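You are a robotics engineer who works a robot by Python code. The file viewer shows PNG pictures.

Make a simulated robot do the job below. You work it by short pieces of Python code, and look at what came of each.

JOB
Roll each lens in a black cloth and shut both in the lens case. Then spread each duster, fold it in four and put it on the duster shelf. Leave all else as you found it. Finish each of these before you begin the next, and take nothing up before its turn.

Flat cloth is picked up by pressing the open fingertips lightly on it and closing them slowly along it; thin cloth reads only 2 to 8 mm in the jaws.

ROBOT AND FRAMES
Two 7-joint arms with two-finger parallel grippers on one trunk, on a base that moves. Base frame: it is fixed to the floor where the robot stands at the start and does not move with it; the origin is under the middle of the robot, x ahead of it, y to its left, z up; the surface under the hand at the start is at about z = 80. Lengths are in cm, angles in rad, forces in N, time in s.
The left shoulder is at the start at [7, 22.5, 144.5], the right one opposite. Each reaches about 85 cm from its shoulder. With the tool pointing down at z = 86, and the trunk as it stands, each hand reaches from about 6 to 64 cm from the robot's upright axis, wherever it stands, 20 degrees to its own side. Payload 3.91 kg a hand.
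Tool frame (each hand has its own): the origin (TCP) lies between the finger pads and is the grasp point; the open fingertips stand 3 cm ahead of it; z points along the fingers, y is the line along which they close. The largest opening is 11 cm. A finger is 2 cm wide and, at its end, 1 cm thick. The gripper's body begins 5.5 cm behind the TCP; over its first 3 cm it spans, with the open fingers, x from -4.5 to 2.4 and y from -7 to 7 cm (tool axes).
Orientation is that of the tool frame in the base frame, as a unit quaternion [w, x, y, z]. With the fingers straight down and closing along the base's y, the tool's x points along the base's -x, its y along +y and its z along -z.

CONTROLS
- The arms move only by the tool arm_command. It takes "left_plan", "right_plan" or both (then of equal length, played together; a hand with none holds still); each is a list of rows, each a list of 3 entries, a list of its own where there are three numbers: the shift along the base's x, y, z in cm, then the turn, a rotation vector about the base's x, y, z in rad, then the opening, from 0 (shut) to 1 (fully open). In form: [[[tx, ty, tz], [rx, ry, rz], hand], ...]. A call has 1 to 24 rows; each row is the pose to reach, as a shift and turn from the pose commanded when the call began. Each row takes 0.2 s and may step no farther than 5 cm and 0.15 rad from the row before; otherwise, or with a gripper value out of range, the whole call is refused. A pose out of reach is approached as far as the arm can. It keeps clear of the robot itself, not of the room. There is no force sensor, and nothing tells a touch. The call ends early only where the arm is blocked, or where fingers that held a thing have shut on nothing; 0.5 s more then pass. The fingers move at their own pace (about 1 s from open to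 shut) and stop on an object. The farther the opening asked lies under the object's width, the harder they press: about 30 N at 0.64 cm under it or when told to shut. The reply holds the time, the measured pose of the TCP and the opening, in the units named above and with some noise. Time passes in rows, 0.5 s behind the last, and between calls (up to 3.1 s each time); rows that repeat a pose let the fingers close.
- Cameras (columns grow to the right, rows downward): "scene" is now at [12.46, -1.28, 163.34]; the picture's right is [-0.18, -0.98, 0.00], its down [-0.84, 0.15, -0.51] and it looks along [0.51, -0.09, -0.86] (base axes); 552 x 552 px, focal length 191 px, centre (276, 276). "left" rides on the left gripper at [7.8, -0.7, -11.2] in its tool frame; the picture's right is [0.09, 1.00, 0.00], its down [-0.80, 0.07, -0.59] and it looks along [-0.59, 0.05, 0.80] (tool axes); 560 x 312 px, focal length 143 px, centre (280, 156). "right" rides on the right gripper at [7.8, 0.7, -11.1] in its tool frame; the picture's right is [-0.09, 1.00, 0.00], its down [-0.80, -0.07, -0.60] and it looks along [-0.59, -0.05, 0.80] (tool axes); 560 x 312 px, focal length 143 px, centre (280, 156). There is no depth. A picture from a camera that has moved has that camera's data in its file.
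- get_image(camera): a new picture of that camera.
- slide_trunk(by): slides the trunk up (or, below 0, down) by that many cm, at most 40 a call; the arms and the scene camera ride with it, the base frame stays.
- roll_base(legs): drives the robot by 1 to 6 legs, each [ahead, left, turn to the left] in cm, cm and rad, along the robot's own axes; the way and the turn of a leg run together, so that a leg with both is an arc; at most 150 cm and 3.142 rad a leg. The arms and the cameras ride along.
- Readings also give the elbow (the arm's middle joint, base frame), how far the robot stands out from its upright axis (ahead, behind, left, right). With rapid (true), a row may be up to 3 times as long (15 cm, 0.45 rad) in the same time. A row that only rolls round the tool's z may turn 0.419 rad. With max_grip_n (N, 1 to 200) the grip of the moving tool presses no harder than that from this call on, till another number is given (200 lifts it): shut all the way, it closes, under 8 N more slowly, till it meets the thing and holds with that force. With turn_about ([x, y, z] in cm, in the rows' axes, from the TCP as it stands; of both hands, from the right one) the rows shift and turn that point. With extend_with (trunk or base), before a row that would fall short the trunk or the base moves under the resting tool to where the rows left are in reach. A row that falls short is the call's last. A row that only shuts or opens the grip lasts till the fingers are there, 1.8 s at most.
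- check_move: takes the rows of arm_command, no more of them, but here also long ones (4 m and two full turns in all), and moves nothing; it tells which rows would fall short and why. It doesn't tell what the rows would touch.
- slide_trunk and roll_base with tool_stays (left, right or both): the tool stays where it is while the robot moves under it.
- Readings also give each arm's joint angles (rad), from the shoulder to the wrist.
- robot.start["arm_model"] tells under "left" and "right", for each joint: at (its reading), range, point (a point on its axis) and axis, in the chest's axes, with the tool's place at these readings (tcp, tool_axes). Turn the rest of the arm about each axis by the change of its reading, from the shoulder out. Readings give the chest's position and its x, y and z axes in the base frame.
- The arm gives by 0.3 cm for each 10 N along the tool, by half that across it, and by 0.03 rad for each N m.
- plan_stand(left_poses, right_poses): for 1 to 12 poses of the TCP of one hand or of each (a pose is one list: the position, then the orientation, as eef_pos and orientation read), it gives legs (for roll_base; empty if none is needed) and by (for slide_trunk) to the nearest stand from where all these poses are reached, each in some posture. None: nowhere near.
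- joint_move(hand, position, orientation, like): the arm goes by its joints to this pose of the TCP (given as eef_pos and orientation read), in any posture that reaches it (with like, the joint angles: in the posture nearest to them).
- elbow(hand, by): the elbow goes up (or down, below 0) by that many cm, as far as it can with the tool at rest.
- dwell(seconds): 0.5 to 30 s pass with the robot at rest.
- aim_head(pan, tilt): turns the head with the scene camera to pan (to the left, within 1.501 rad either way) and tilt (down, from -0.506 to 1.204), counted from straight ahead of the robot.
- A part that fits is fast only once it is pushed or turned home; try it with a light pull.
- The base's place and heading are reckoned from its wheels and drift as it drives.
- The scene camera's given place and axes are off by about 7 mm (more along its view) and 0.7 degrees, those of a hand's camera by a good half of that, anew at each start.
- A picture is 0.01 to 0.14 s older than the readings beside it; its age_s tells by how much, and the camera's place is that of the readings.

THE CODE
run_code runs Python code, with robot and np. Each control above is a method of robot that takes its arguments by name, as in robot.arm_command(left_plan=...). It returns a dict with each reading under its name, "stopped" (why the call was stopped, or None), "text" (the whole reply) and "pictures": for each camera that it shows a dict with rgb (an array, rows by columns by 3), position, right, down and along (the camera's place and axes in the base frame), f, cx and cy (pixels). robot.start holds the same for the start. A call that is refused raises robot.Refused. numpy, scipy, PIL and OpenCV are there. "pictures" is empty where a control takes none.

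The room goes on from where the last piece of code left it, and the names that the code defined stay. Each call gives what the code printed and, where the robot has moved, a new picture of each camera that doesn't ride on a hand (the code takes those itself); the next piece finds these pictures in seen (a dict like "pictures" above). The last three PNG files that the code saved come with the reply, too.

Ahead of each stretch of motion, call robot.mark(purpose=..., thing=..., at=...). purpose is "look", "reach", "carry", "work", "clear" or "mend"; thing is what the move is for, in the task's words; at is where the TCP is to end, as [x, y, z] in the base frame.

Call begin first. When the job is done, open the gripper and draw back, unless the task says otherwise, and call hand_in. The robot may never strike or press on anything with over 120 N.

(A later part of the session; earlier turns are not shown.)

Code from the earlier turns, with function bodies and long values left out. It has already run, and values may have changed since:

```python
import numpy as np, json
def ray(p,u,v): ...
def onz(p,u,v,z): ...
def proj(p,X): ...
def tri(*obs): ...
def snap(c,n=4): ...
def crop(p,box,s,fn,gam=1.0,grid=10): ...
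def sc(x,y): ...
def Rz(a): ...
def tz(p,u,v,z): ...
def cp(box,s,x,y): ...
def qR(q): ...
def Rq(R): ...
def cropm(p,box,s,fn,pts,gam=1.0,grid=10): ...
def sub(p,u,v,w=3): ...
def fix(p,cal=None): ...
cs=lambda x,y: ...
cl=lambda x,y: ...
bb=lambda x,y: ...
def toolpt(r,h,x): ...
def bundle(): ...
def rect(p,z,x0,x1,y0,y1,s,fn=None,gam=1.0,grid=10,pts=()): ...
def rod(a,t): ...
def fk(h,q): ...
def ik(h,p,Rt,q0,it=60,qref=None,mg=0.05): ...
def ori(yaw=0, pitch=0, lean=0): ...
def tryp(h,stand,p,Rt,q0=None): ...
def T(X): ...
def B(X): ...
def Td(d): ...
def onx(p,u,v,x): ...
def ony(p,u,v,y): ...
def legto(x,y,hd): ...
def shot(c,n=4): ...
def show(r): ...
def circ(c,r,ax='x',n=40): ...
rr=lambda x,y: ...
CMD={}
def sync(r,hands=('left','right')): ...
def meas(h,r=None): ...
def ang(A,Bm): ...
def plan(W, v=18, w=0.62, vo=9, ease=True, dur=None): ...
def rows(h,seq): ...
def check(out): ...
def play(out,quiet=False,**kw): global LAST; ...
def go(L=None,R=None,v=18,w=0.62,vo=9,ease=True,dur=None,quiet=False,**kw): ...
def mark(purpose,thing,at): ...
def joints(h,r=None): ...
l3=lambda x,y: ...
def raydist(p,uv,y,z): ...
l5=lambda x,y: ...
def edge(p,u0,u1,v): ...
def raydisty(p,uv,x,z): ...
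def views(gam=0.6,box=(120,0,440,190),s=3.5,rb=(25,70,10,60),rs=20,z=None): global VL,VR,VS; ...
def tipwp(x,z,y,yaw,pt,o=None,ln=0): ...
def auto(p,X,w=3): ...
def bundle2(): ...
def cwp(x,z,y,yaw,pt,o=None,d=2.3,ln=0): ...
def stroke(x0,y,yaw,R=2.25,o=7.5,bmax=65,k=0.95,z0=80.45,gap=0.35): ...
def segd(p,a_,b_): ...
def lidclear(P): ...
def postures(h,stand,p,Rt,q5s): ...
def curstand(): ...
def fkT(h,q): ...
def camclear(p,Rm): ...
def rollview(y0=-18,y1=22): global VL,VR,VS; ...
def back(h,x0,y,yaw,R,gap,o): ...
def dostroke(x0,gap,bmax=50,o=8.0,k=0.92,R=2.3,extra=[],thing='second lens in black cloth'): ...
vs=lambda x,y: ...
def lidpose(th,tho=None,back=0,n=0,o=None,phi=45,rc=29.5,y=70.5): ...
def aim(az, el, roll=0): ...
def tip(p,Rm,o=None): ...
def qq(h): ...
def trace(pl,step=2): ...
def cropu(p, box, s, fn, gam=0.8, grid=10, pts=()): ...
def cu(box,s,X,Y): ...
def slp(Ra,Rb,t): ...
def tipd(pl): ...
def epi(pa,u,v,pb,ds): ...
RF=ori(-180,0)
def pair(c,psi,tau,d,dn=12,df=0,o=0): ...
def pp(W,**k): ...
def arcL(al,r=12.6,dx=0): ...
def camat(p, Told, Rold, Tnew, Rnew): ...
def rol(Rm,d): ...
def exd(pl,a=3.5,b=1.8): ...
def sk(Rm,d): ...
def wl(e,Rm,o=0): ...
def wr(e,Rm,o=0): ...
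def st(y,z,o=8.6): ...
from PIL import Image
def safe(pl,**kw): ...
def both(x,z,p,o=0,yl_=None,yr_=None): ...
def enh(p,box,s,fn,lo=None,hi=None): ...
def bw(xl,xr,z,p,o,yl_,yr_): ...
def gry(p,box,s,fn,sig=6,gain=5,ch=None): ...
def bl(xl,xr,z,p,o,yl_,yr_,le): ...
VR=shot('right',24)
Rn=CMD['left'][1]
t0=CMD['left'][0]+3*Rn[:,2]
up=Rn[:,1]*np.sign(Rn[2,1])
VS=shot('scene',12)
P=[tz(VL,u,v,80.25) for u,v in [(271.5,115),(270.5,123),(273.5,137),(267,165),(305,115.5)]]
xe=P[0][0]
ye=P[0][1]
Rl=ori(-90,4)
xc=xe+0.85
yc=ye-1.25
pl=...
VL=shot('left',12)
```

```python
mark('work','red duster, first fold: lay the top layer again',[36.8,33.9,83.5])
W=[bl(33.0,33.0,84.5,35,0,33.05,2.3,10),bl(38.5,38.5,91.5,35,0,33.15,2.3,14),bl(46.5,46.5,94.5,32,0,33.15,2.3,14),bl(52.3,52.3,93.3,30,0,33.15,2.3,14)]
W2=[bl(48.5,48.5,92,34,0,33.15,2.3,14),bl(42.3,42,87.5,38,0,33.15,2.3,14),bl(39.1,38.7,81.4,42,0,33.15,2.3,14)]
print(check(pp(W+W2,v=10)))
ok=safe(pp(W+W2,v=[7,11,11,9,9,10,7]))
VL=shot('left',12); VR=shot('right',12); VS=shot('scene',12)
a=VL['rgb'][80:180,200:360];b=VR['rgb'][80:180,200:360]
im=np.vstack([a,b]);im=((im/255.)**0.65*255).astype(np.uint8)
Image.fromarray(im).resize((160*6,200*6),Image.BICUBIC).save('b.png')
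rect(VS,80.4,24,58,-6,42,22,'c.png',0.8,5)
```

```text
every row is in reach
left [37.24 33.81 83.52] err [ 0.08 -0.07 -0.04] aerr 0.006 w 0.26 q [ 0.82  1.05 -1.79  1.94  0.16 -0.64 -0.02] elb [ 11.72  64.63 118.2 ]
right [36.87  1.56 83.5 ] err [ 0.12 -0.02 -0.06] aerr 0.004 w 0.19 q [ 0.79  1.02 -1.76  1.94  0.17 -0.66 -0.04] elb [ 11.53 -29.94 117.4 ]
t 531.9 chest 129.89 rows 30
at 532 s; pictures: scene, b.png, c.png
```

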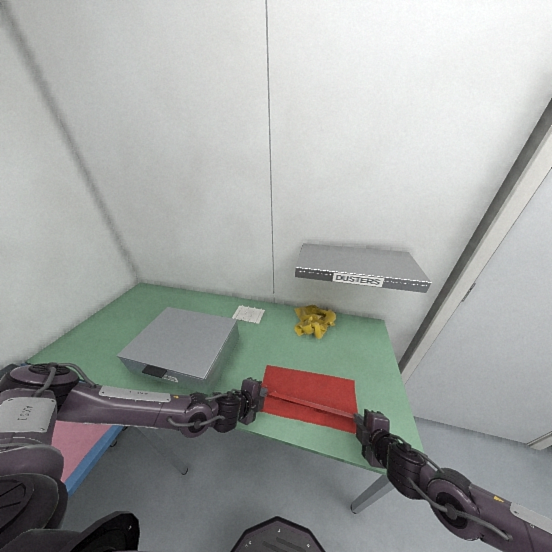

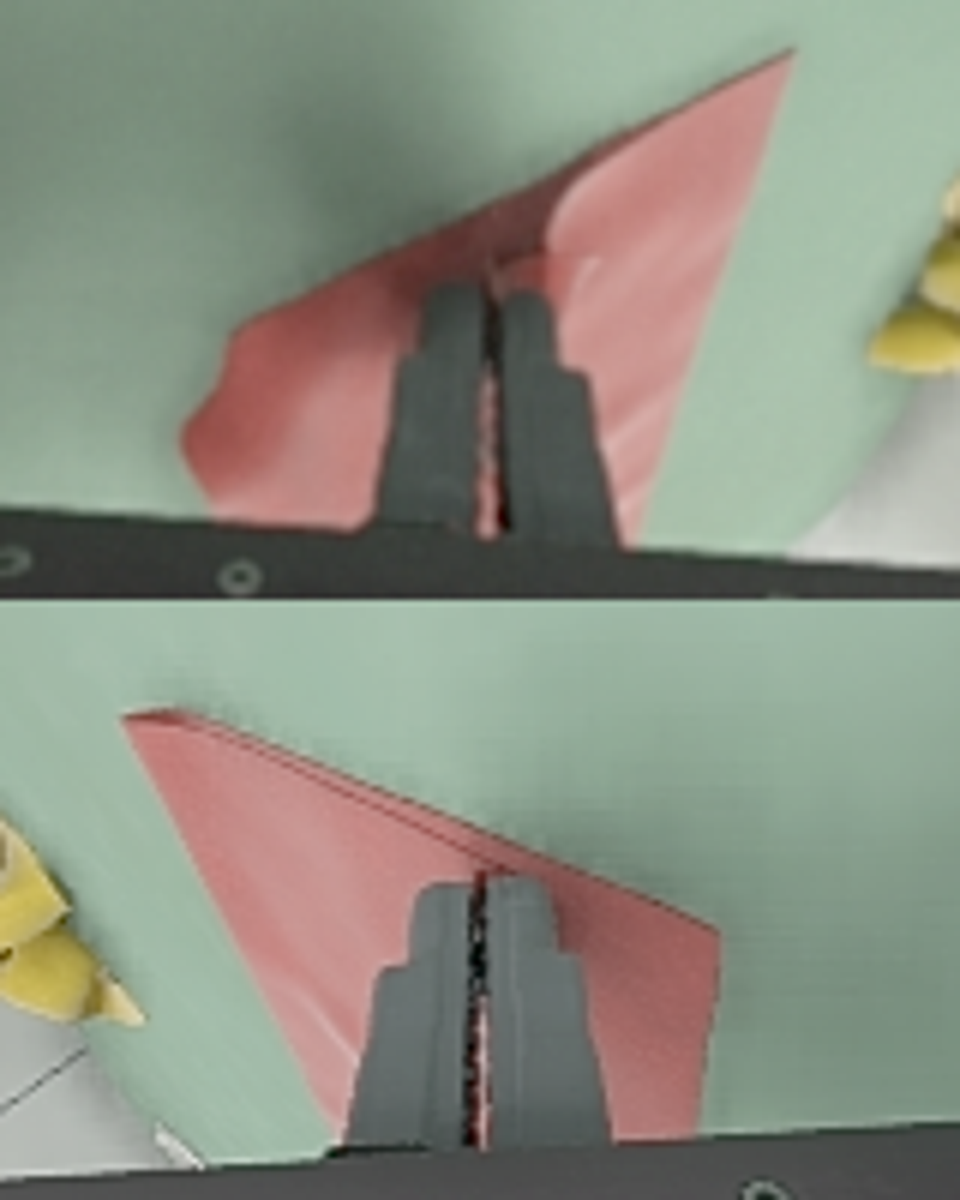

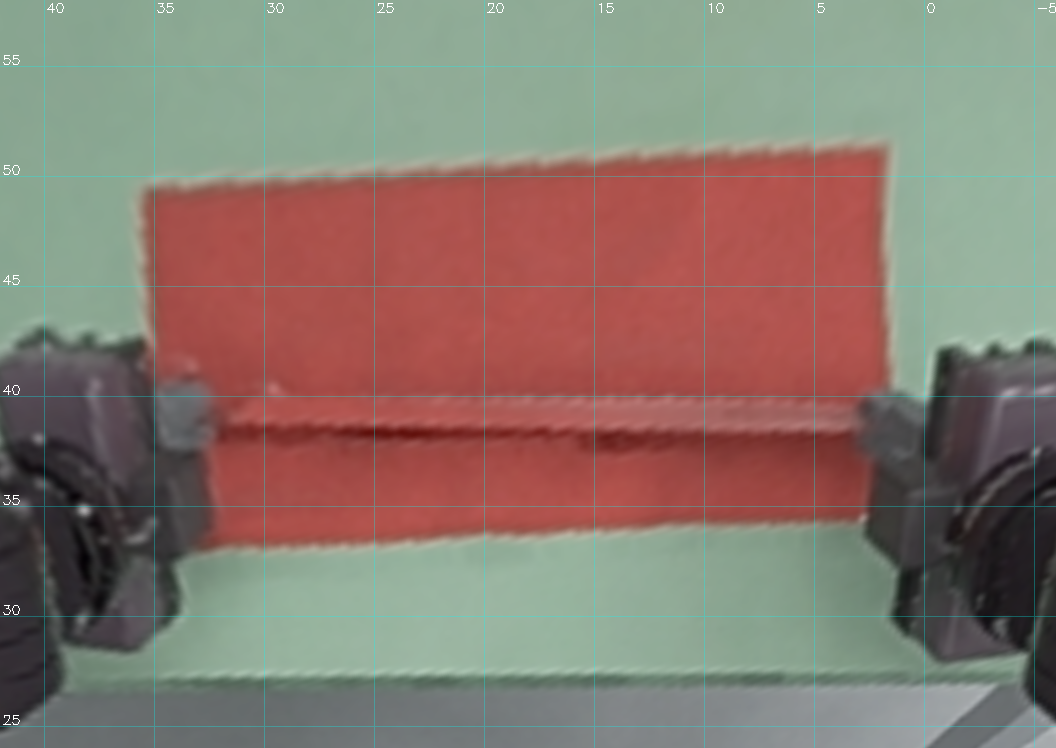

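```python
mark('work','red duster, first fold: edge onto edge',[33.1,33.6,82.9])
W=[bl(37.3,37.6,81.7,48,0,33.1,2.15,15),bl(35.6,36.6,81.45,56,0,33.0,2.05,15)]
ok=safe(pp(W,v=4,w=0.35))
VL=shot('left',12); VR=shot('right',12); VS=shot('scene',12)
a=VL['rgb'][70:170,200:360];b=VR['rgb'][70:170,200:360]
im=np.vstack([a,b]);im=((im/255.)**0.65*255).astype(np.uint8)
Image.fromarray(im).resize((160*6,200*6),Image.BICUBIC).save('b.png')
rect(VS,80.4,24,58,-6,42,22,'c.png',0.8,5)
```

```text
left [33.32 33.7  83.07] err [ 0.12 -0.08 -0.  ] aerr 0.004 w 0.26 q [ 0.64  1.   -1.93  1.9   0.81 -0.53 -0.44] elb [ 10.    63.82 115.1 ]
right [34.29  1.22 83.  ] err [ 0.09 -0.06 -0.07] aerr 0.007 w 0.19 q [ 0.67  0.97 -1.93  1.88  0.77 -0.54 -0.42] elb [ 10.39 -29.15 114.9 ]
t 534.0 chest 129.87 rows 8
at 534 s; pictures: scene, b.png, c.png
```

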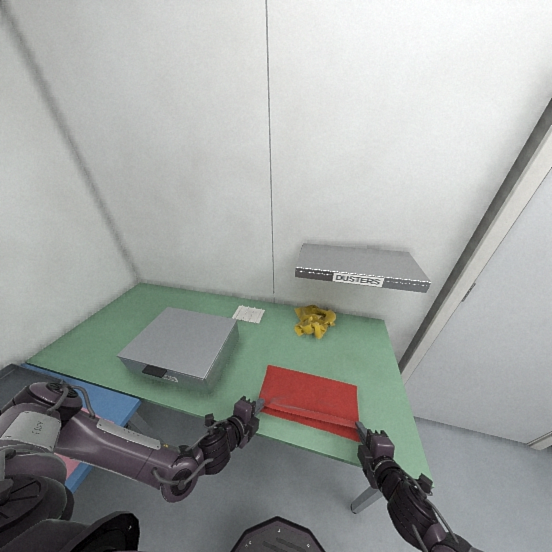

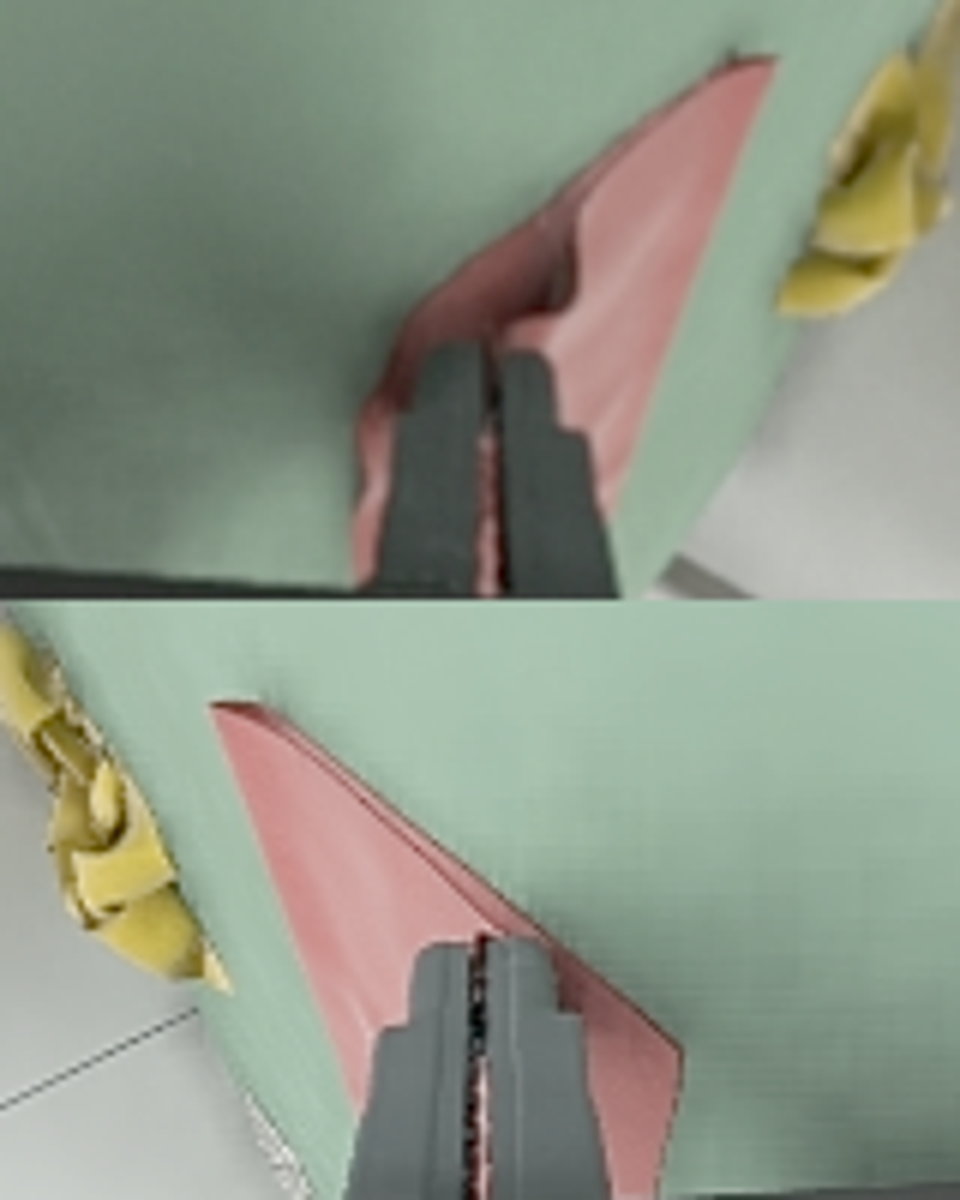

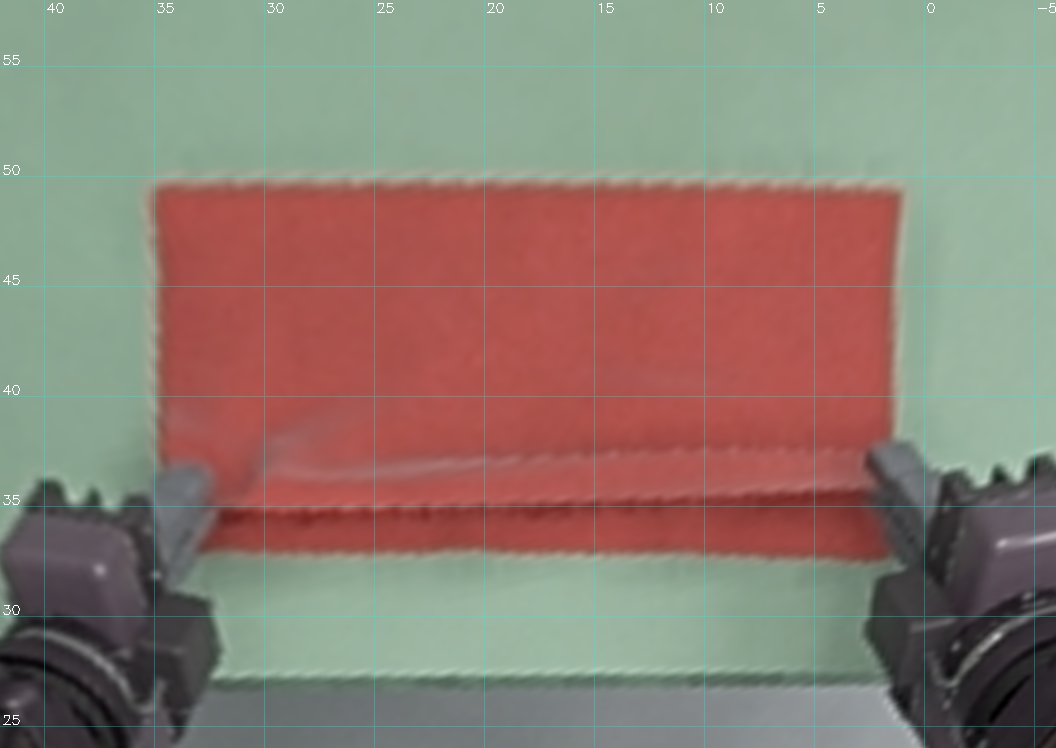

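```python
W=[bl(35.7,36.6,83.4,58,0,33.0,2.05,15),bl(35.1,35.0,83.0,60,0,33.0,2.05,15),bl(34.9,34.7,81.8,62,0,33.0,2.05,15)]
ok=safe(pp(W,v=4,w=0.35))
VL=shot('left',12); VR=shot('right',12); VS=shot('scene',12)
a=VL['rgb'][70:170,200:360];b=VR['rgb'][70:170,200:360]
im=np.vstack([a,b]);im=((im/255.)**0.65*255).astype(np.uint8)
Image.fromarray(im).resize((160*6,200*6),Image.BICUBIC).save('b.png')
rect(VS,80.4,24,58,-6,42,22,'c.png',0.8,5)
```

```text
left [32.43 33.71 83.13] err [ 0.09 -0.07 -0.03] aerr 0.003 w 0.26 q [ 0.59  0.95 -1.98  1.85  1.   -0.46 -0.54] elb [  9.88  62.88 113.6 ]
right [32.23  1.24 83.08] err [ 0.09 -0.03 -0.08] aerr 0.003 w 0.19 q [ 0.57  0.93 -1.96  1.85  0.99 -0.45 -0.55] elb [  9.38 -28.41 113.2 ]
t 536.4 chest 129.86 rows 9
at 536 s; pictures: scene, b.png, c.png
```

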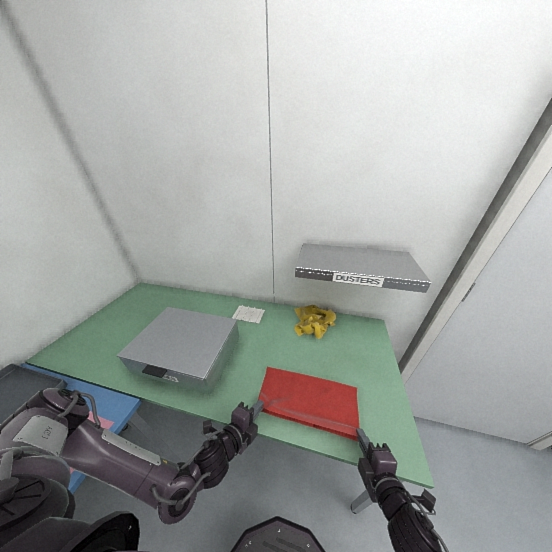

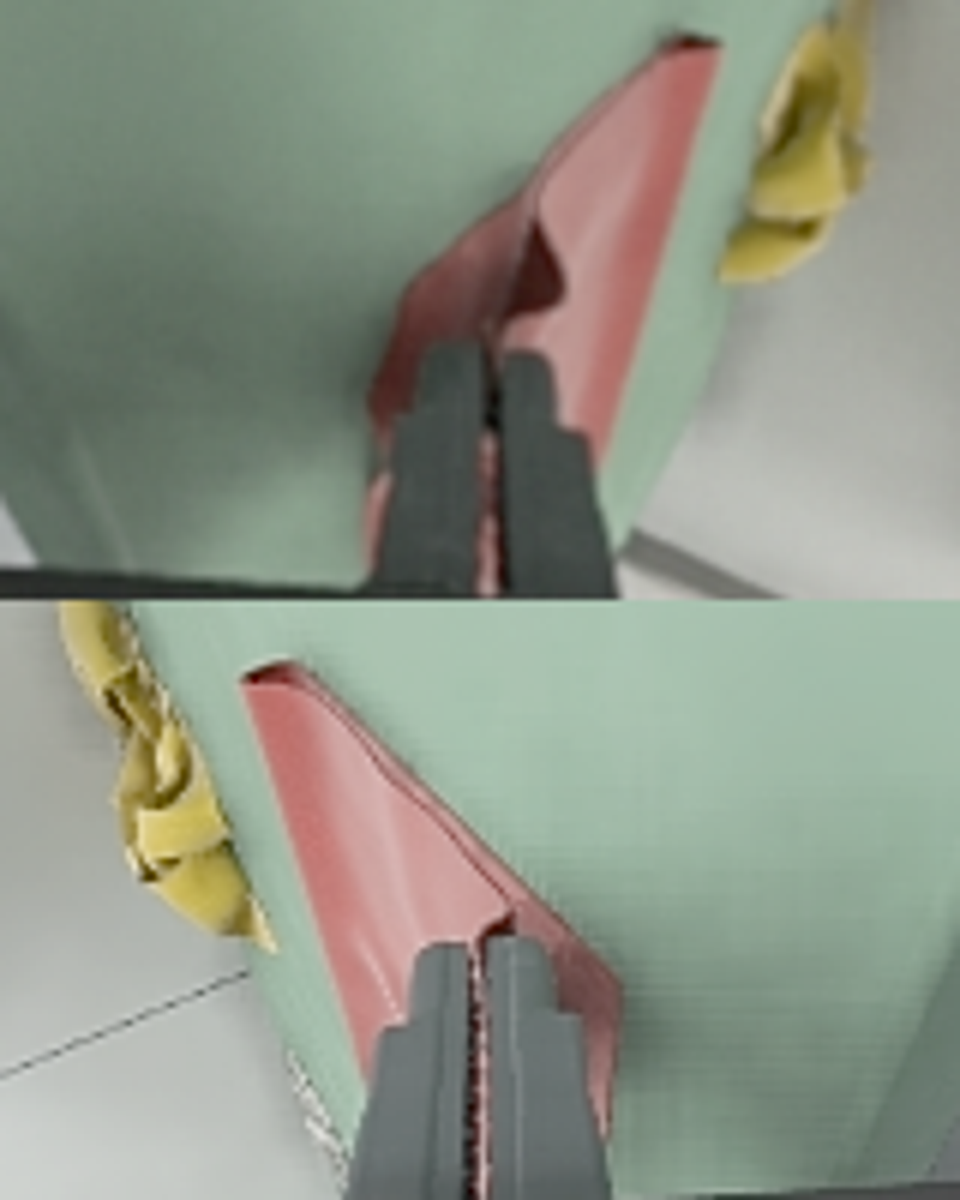

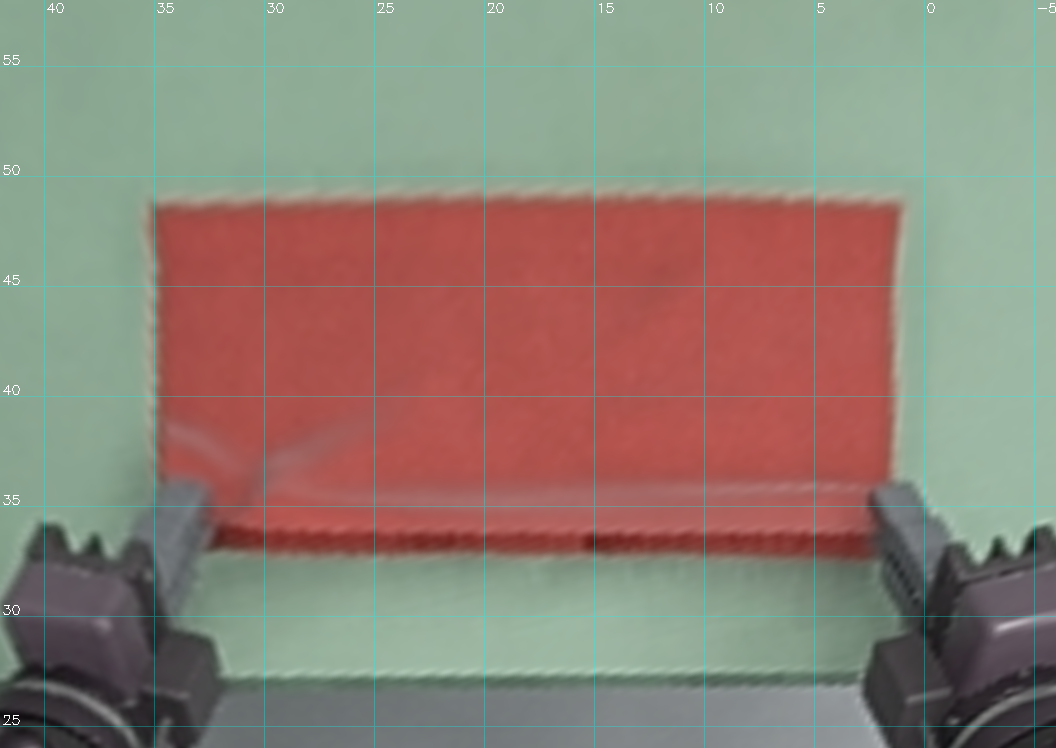

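```python
mark('clear','red duster, first fold done',[27,33.6,86])
Wd={}
for h,sg,yaw in(('left',1,-90),('right',-1,90)):
    Rn=CMD[h][1];t0=CMD[h][0]+3*Rn[:,2];up=Rn[:,1]*np.sign(Rn[2,1])
    Wd[h]=[tip(t0+up*1.1,Rn,2.2),tip(t0+up*1.1+np.array([-2.2,sg*0.5,0.1]),Rn,2.6),tip(t0+np.array([-4.8,sg*0.8,2.2]),sk(ori(yaw,54),-12),3.0)]
safe(plan(Wd,v=6,dur=[0.6,None,None]))
VL=shot('left',12); VR=shot('right',12); VS=shot('scene',16)
a=VL['rgb'][70:170,220:380];b=VR['rgb'][70:170,180:340]
im=np.vstack([a,b]);im=((im/255.)**0.65*255).astype(np.uint8)
Image.fromarray(im).resize((160*6,200*6),Image.BICUBIC).save('b.png')
rect(VS,80.4,24,58,-6,42,22,'c.png',0.8,5)
```

```text
left [27.91 34.42 85.7 ] err [ 0.18 -0.01 -0.02] aerr 0.004 w 2.85 q [ 0.57  1.07 -1.99  2.09  0.98 -0.59 -0.62] elb [  7.84  65.12 116.  ]
right [27.68  0.61 85.66] err [ 0.16 -0.02 -0.06] aerr 0.005 w 2.98 q [ 0.56  1.04 -1.99  2.08  1.   -0.6  -0.65] elb [  7.77 -30.38 115.3 ]
t 538.8 chest 129.88 rows 10
at 539 s; pictures: scene, b.png, c.png
```

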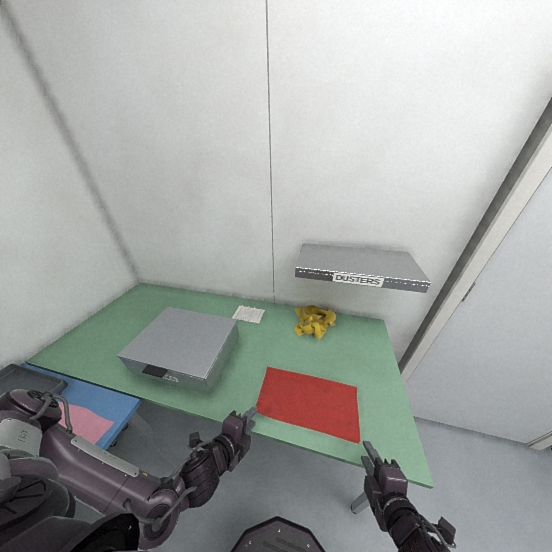

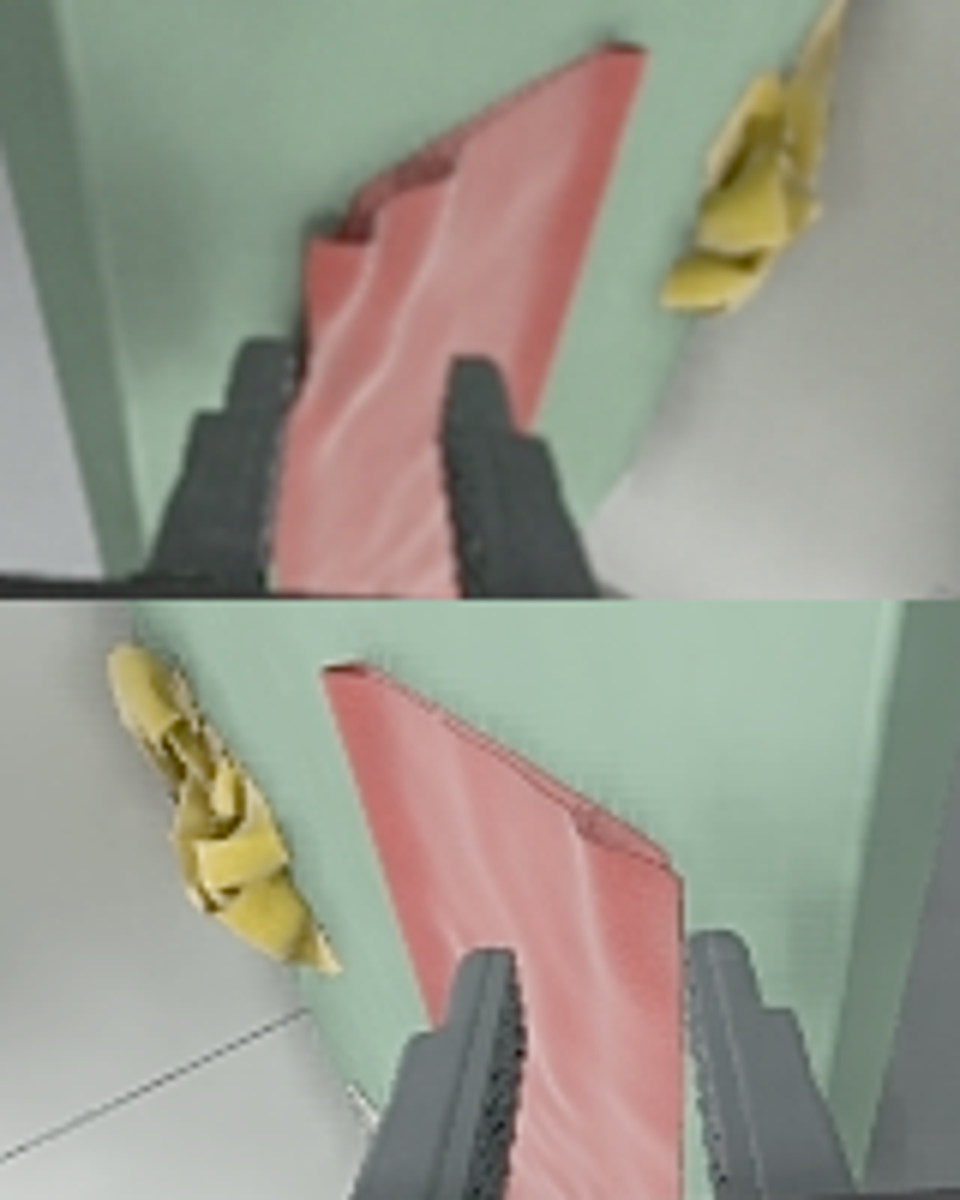

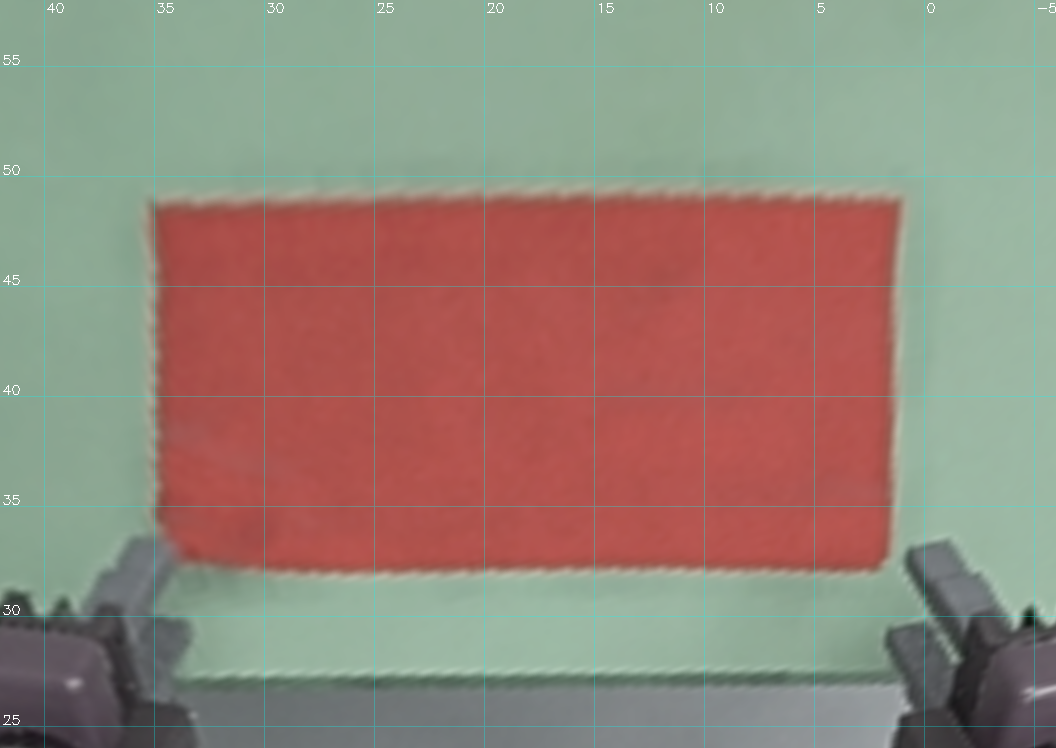

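```python
def pair2(c,psi,tau,d,dn=12,df=0,o=0):
    Z=Rz(np.radians(psi));c=np.array(c,float);a=Z[:,0]*d/2
    return tip(c+a,Z@ori(-180,-df,-tau),o),tip(c-a,Z@ori(90,dn,-tau),o)
d=12.8
seq=[(-7.05,130,pair2((34,18.1,80.5),0,0,d,45,0)),(-7.05,130,pair2((36,18.1,90),0,0,d,30,0)),(-7.05,130,pair2((38,18.1,98.5),0,0,d,22,0)),(-7.05,130,pair2((41,17,99),30,10,d,22,0)),(-7.05,130,pair2((44,16.5,103),70,32,d,18,5)),(-7.05,130,pair2((48,16.5,119),90,62,d,12,10)),(-7.05,135,pair2((55,16.5,137),90,72,d,12,10)),(2,135,pair2((83.5,16.5,136.5),90,68,d,12,10)),(2,135,pair2((68.5,16.5,119.7),90,66,d,12,10))]
q={h:qq(h) for h in('left','right')}
q['left']=np.array([1.15,-0.12,-1.83,0.52,-1.11,-0.04,-0.88])
for bx,zs,w in seq:
    out=[]
    for i,h in enumerate(('left','right')):
        r=tryp(h,(bx,17.2,-0.008,zs),w[i][0],w[i][1],q[h]);q[h]=r[0];out.append((np.round(r[0],2).tolist(),round(float(r[1]),1),round(float(r[2]),2)))
    print(out)
# table edge as the cameras see it now
VS=shot('scene',12)
im=rect(VS,80.0,22,38,8,28,45,'c.png',0.8,1)
```

```text
[([1.01, 0.16, -1.37, 1.1, -1.39, -0.53, -0.72], 0.0, 0.0), ([-0.17, 0.18, -1.22, 1.74, 1.21, -0.68, -1.54], 0.0, 0.0)]
[([1.44, 0.18, -1.75, 1.29, -1.34, -0.06, -0.44], 0.0, 0.0), ([-0.39, -0.35, -0.85, 1.98, 1.42, -0.74, -2.51], 0.2, 0.01)]
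[([1.71, 0.15, -1.86, 1.33, -1.34, 0.2, -0.39], 0.0, 0.0), ([-0.35, -0.35, -0.85, 2.13, 1.42, -0.77, -2.76], 3.8, 0.31)]
[([1.57, 0.38, -1.64, 1.44, -1.33, 0.01, 0.03], 0.0, 0.0), ([0.0, -0.1, -0.41, 2.16, -0.74, -1.86, -1.07], 0.0, 0.0)]
[([1.15, 0.67, -1.12, 1.91, -1.34, -0.57, 0.63], 0.0, 0.0), ([0.09, -0.18, -0.16, 2.15, -1.07, -1.7, -1.74], 0.0, 0.0)]
[([1.46, 0.69, -1.22, 2.19, -1.41, -0.94, 1.17], 0.0, 0.0), ([0.43, -0.07, -0.1, 2.2, -1.41, -1.47, -1.7], 0.0, 0.0)]
[([1.29, 0.49, -0.73, 1.93, -1.42, -1.06, 0.67], 0.0, 0.0), ([1.07, 0.36, -0.44, 1.94, -1.42, -1.14, -1.19], 0.0, 0.0)]
[([1.21, 0.12, -0.46, 1.16, -0.5, -0.99, -0.67], 0.0, 0.0), ([1.38, 0.28, -0.76, 1.11, -0.71, -0.76, -1.8], 0.0, 0.0)]
[([0.66, 0.46, -0.67, 1.88, -0.29, -1.08, -0.51], 0.0, 0.0), ([0.89, 0.64, -0.88, 1.87, -0.49, -0.95, -1.67], 0.0, 0.0)]
at 539 s; pictures: c.png
```

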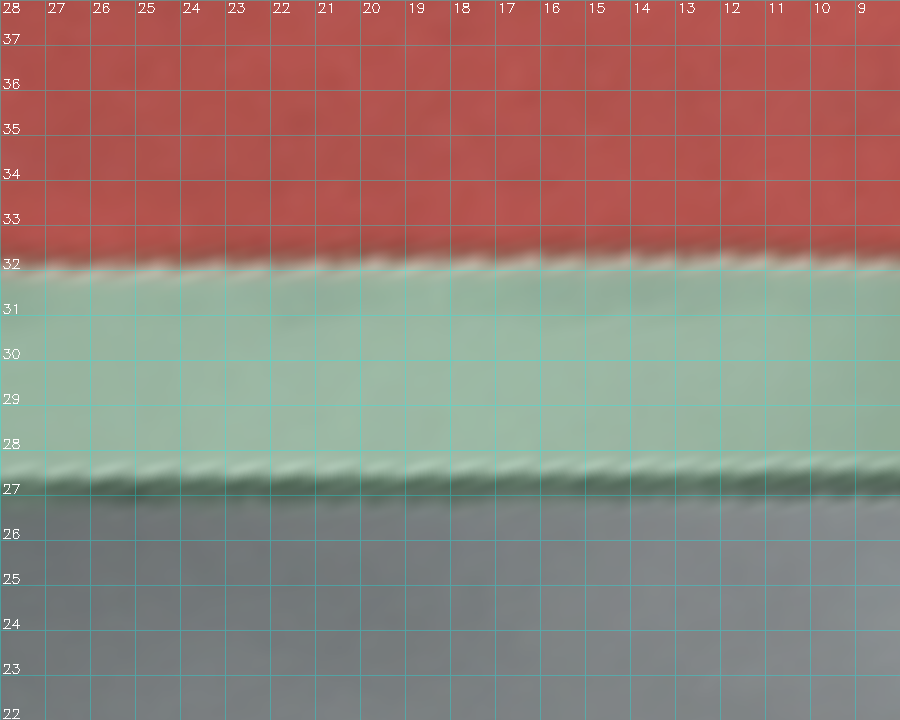

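```python
ym=18.1
def ft(xf,z,p,o,y=None,yaw=90):
    a=np.radians(p);return tip((xf-o/2*np.cos(a),ym if y is None else y,z-o/2*np.sin(a)),ori(yaw,p),o)
def chk(W):
    r=robot.check_move(**{h+'_plan':rows(h,[list(x) for x in s]) for h,s in W.items()});return r['text']
RW=[tip((30,9,86),sk(ori(90,35),-6),7),ft(35,83.5,15,10),ft(35,80.2,15,10),ft(28.2,80.2,18,10),ft(28.1,80.3,45,5),ft(27.7,81.0,52,0)]
LW=[tip((34,33,87),ori(-100,35),3.3),tip((39,31,89),ori(-125,15),3.3),tip((41,30,89),ori(-140,10),3.3),tip((42,25,88),ori(-165,3),3.3),tip((41,20,85),RF,3.3),tip((40.6,ym,80),RF,3.3)]
d=12.9
S=[pair2((34.15,ym,85),0,0,d,42,0),pair2((36,ym,91),0,0,d,30,0),pair2((39,ym,98),0,0,d,22,0),pair2((41.5,17,99),30,10,d,22,0),pair2((44,16.5,103),70,32,d,18,5),pair2((48,16.5,119),90,62,d,12,10),pair2((55,16.5,137),90,72,d,12,10)]
print(chk({'left':LW+[s[0] for s in S],'right':RW+[s[1] for s in S]}))
```

```text
every row is in reach
at 539 s; pictures: scene
```

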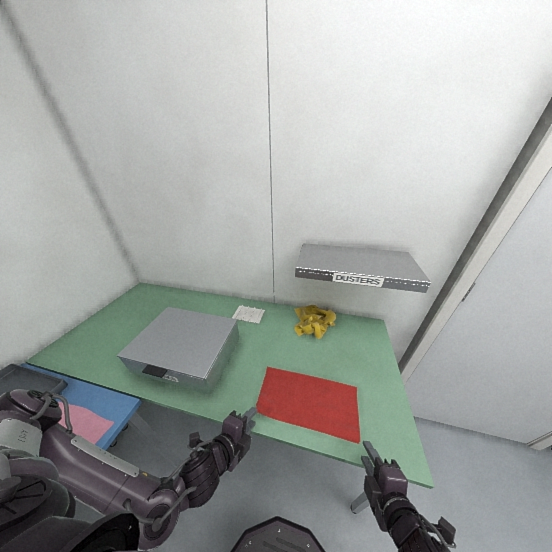

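```python
mark('reach','red duster, middle of the open edge',[29.4,ym,83.5])
pl=plan({'left':[tip((34.5,34,87.5),ori(-102,33),3.3),tip((39,33.5,89),ori(-122,18),3.3),tip((41,32.5,89),ori(-135,10),3.3)],
         'right':[tip((30,9,86),sk(ori(90,35),-6),6.5),ft(34.8,84.3,20,9.5,16.5),ft(35,81.8,15,10)]},v=12,w=0.6)
safe(pl)
VR=shot('right',12); VS=shot('scene',8)
crop(VR,(190,80,350,175),7,'a.png',0.7,10)
rect(VR,80.0,20,44,4,24,40,'b.png',0.8,2)
```

```text
left [40.62 32.52 91.92] err [ 0.14  0.02 -0.03] aerr 0.002 w 3.14 q [ 1.16  0.71 -1.42  1.74 -1.39 -0.47  0.17] elb [ 22.09  57.57 120.5 ]
right [29.47 18.14 83.32] err [ 0.08  0.04 -0.08] aerr 0.004 w 9.92 q [ 0.09  0.24 -0.89  1.81 -0.25 -1.51 -0.41] elb [  3.45 -11.09 100.6 ]
t 541.7 chest 129.83 rows 12
at 542 s; pictures: scene, a.png, b.png
```

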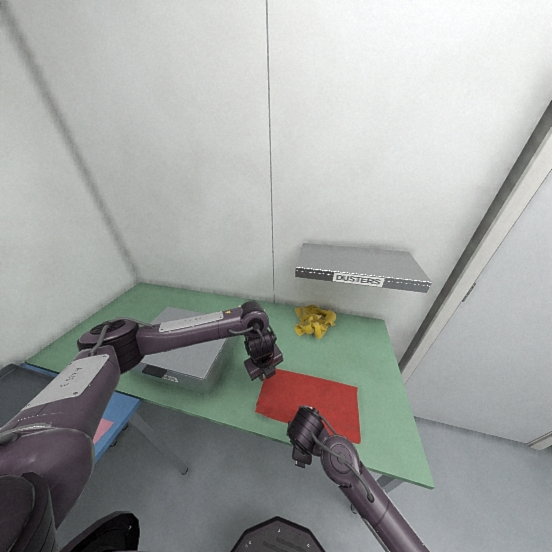

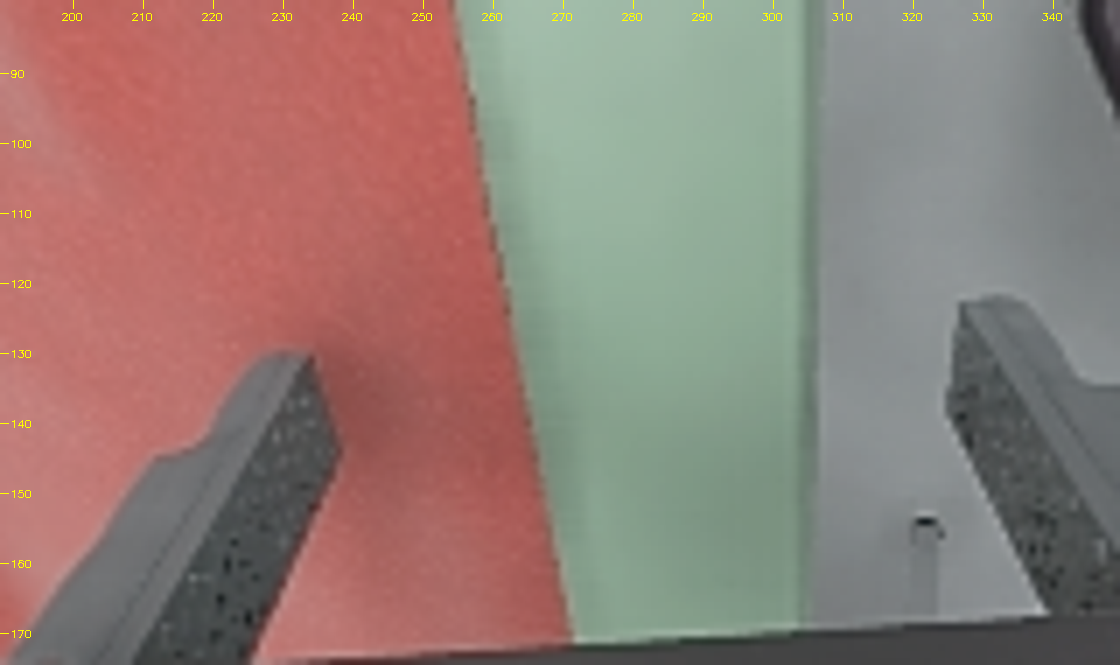

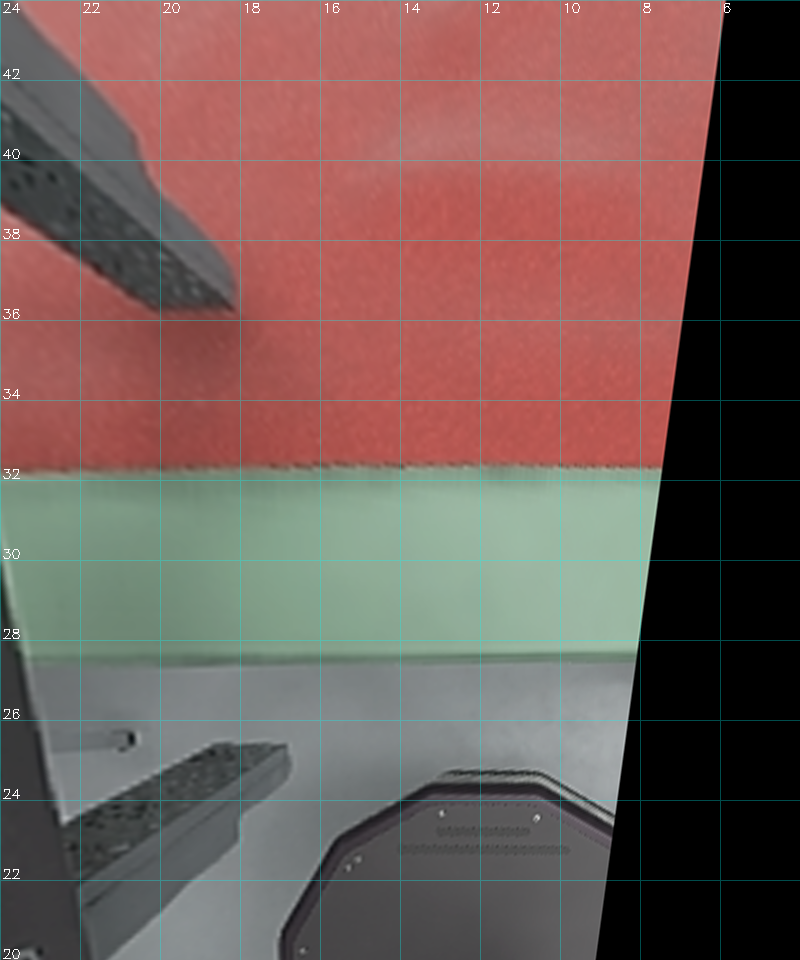

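```python
mark('work','red duster, slide the open edge over the table edge',[22.8,ym,81.7])
pl=plan({'right':[ft(35,80.13,15,10),ft(28.3,80.13,20,7.5)]},dur=[0.8,1.8])
safe(pl)
VR=shot('right',12); VS=shot('scene',8)
crop(VR,(190,40,350,175),7,'a.png',0.7,10)
rect(VS,80.4,20,54,-6,42,22,'c.png',0.8,5)
```

```text
right [23.93 18.06 81.72] err [ 0.18 -0.04  0.05] aerr 0.004 w 7.52 q [ 0.24  0.44 -1.29  1.9  -0.09 -1.44 -0.17] elb [  6.85 -16.45 102.8 ]
t 544.9 chest 129.83 rows 15
at 545 s; pictures: scene, a.png, c.png
```

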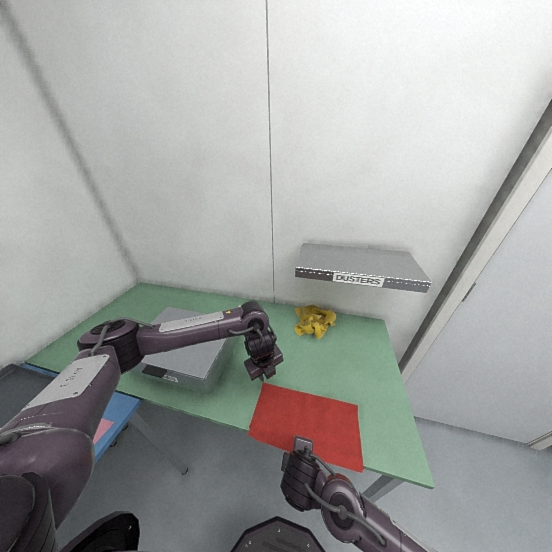

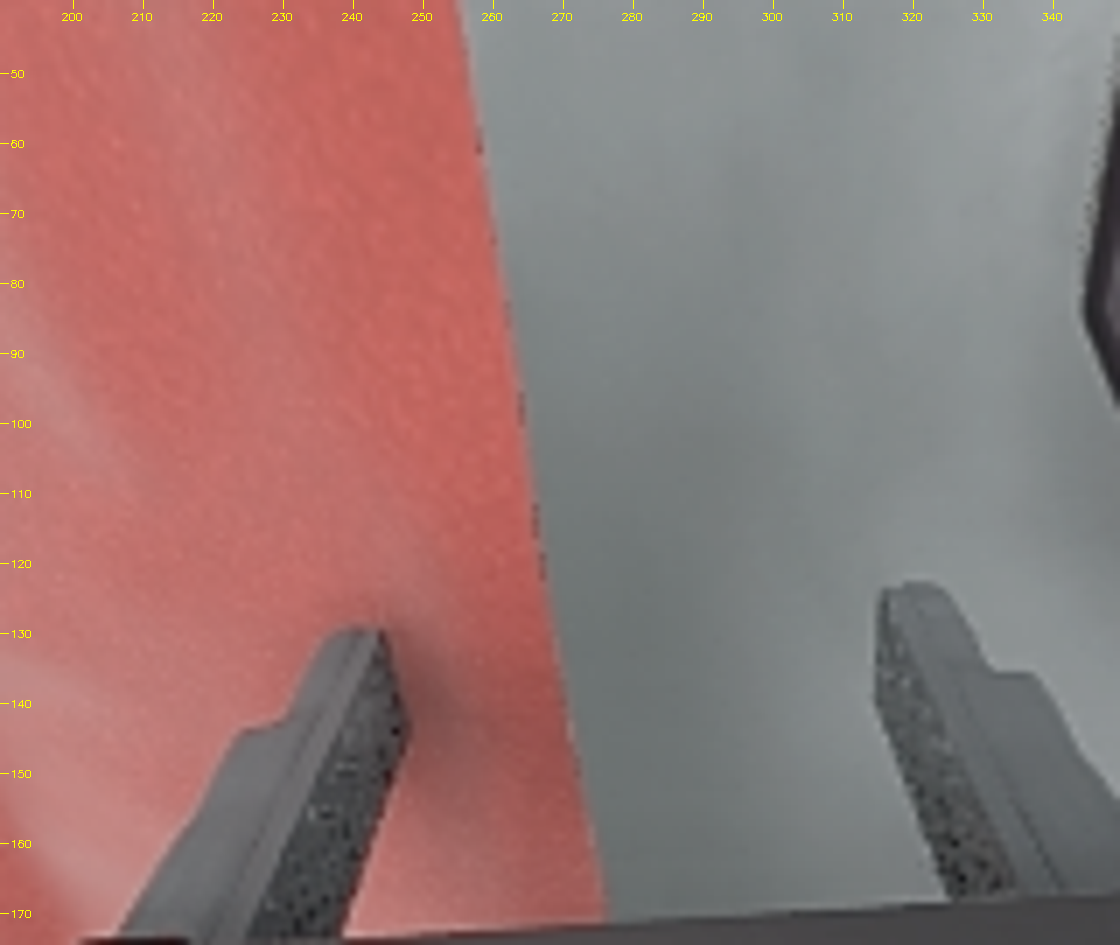

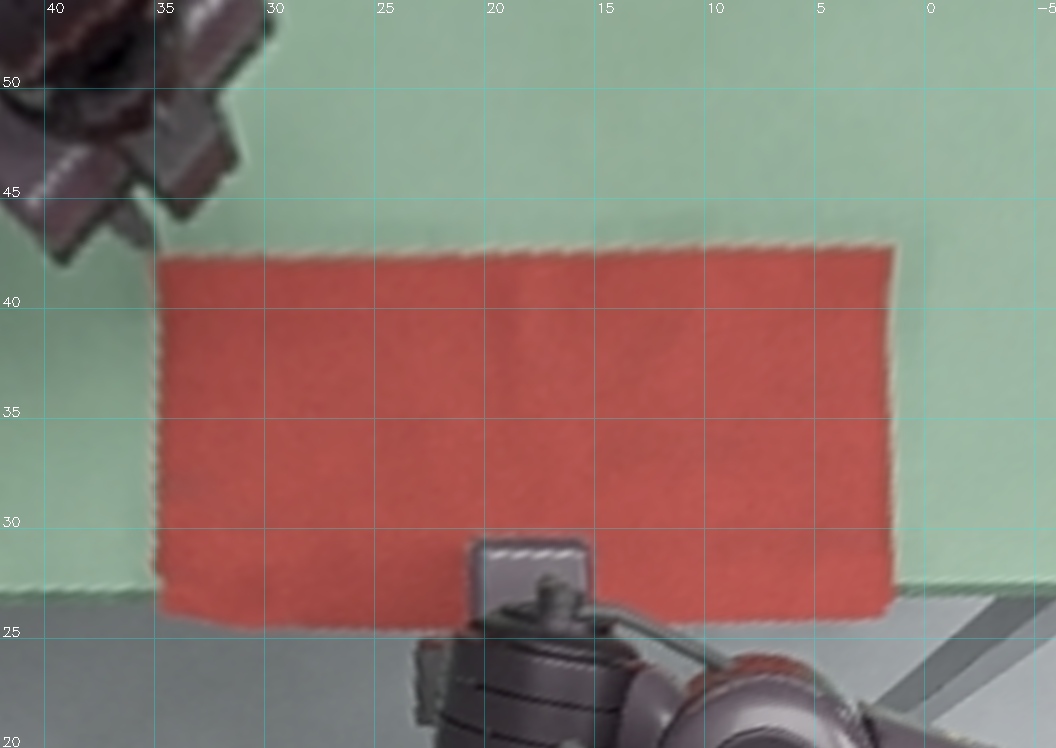

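```python
xf=41.1
mark('reach','red duster, grip the open edge and come over the fold',[25,ym,82.4])
pl=plan({'right':[ft(27.8,80.13,32,6.2),ft(27.75,80.16,48,3.6),ft(27.6,80.3,52,1.6),ft(27.35,80.65,52,0),ft(27.35,80.65,52,0)],
         'left':[tip((41.6,28,88.5),ori(-152,6),3.3),tip((41.6,21.5,86),ori(-174,2),3.3),tip((xf,ym+0.5,83.8),RF,3.3),tip((xf,ym,83),RF,3.3),tip((xf,ym,83),RF,3.3)]},dur=[0.8,0.8,0.8,0.8,0.6],ease=False)
safe(pl)
VR=shot('right',12); VL=shot('left',12)
crop(VR,(220,80,340,175),8,'a.png',0.7,10)
crop(VL,(130,80,430,190),4,'b.png',0.7,20)
rect(VL,80.6,32,48,0,36,30,'c.png',0.8,2)
```

```text
right [25.1  18.1  82.46] err [ 0.12  0.   -0.04] aerr 0.006 w 0.29 q [ 1.06  0.11 -2.43  1.81  0.38 -1.63  0.47] elb [ 25.1   -7.32 114.  ]
left [41.25 18.03 85.99] err [ 0.15 -0.07 -0.01] aerr 0.005 w 3.14 q [ 1.33  0.15 -1.82  1.24 -1.23 -0.14 -0.47] elb [ 28.84  42.07 122.5 ]
t 548.8 chest 129.91 rows 19
at 549 s; pictures: scene, a.png, b.png, c.png
```

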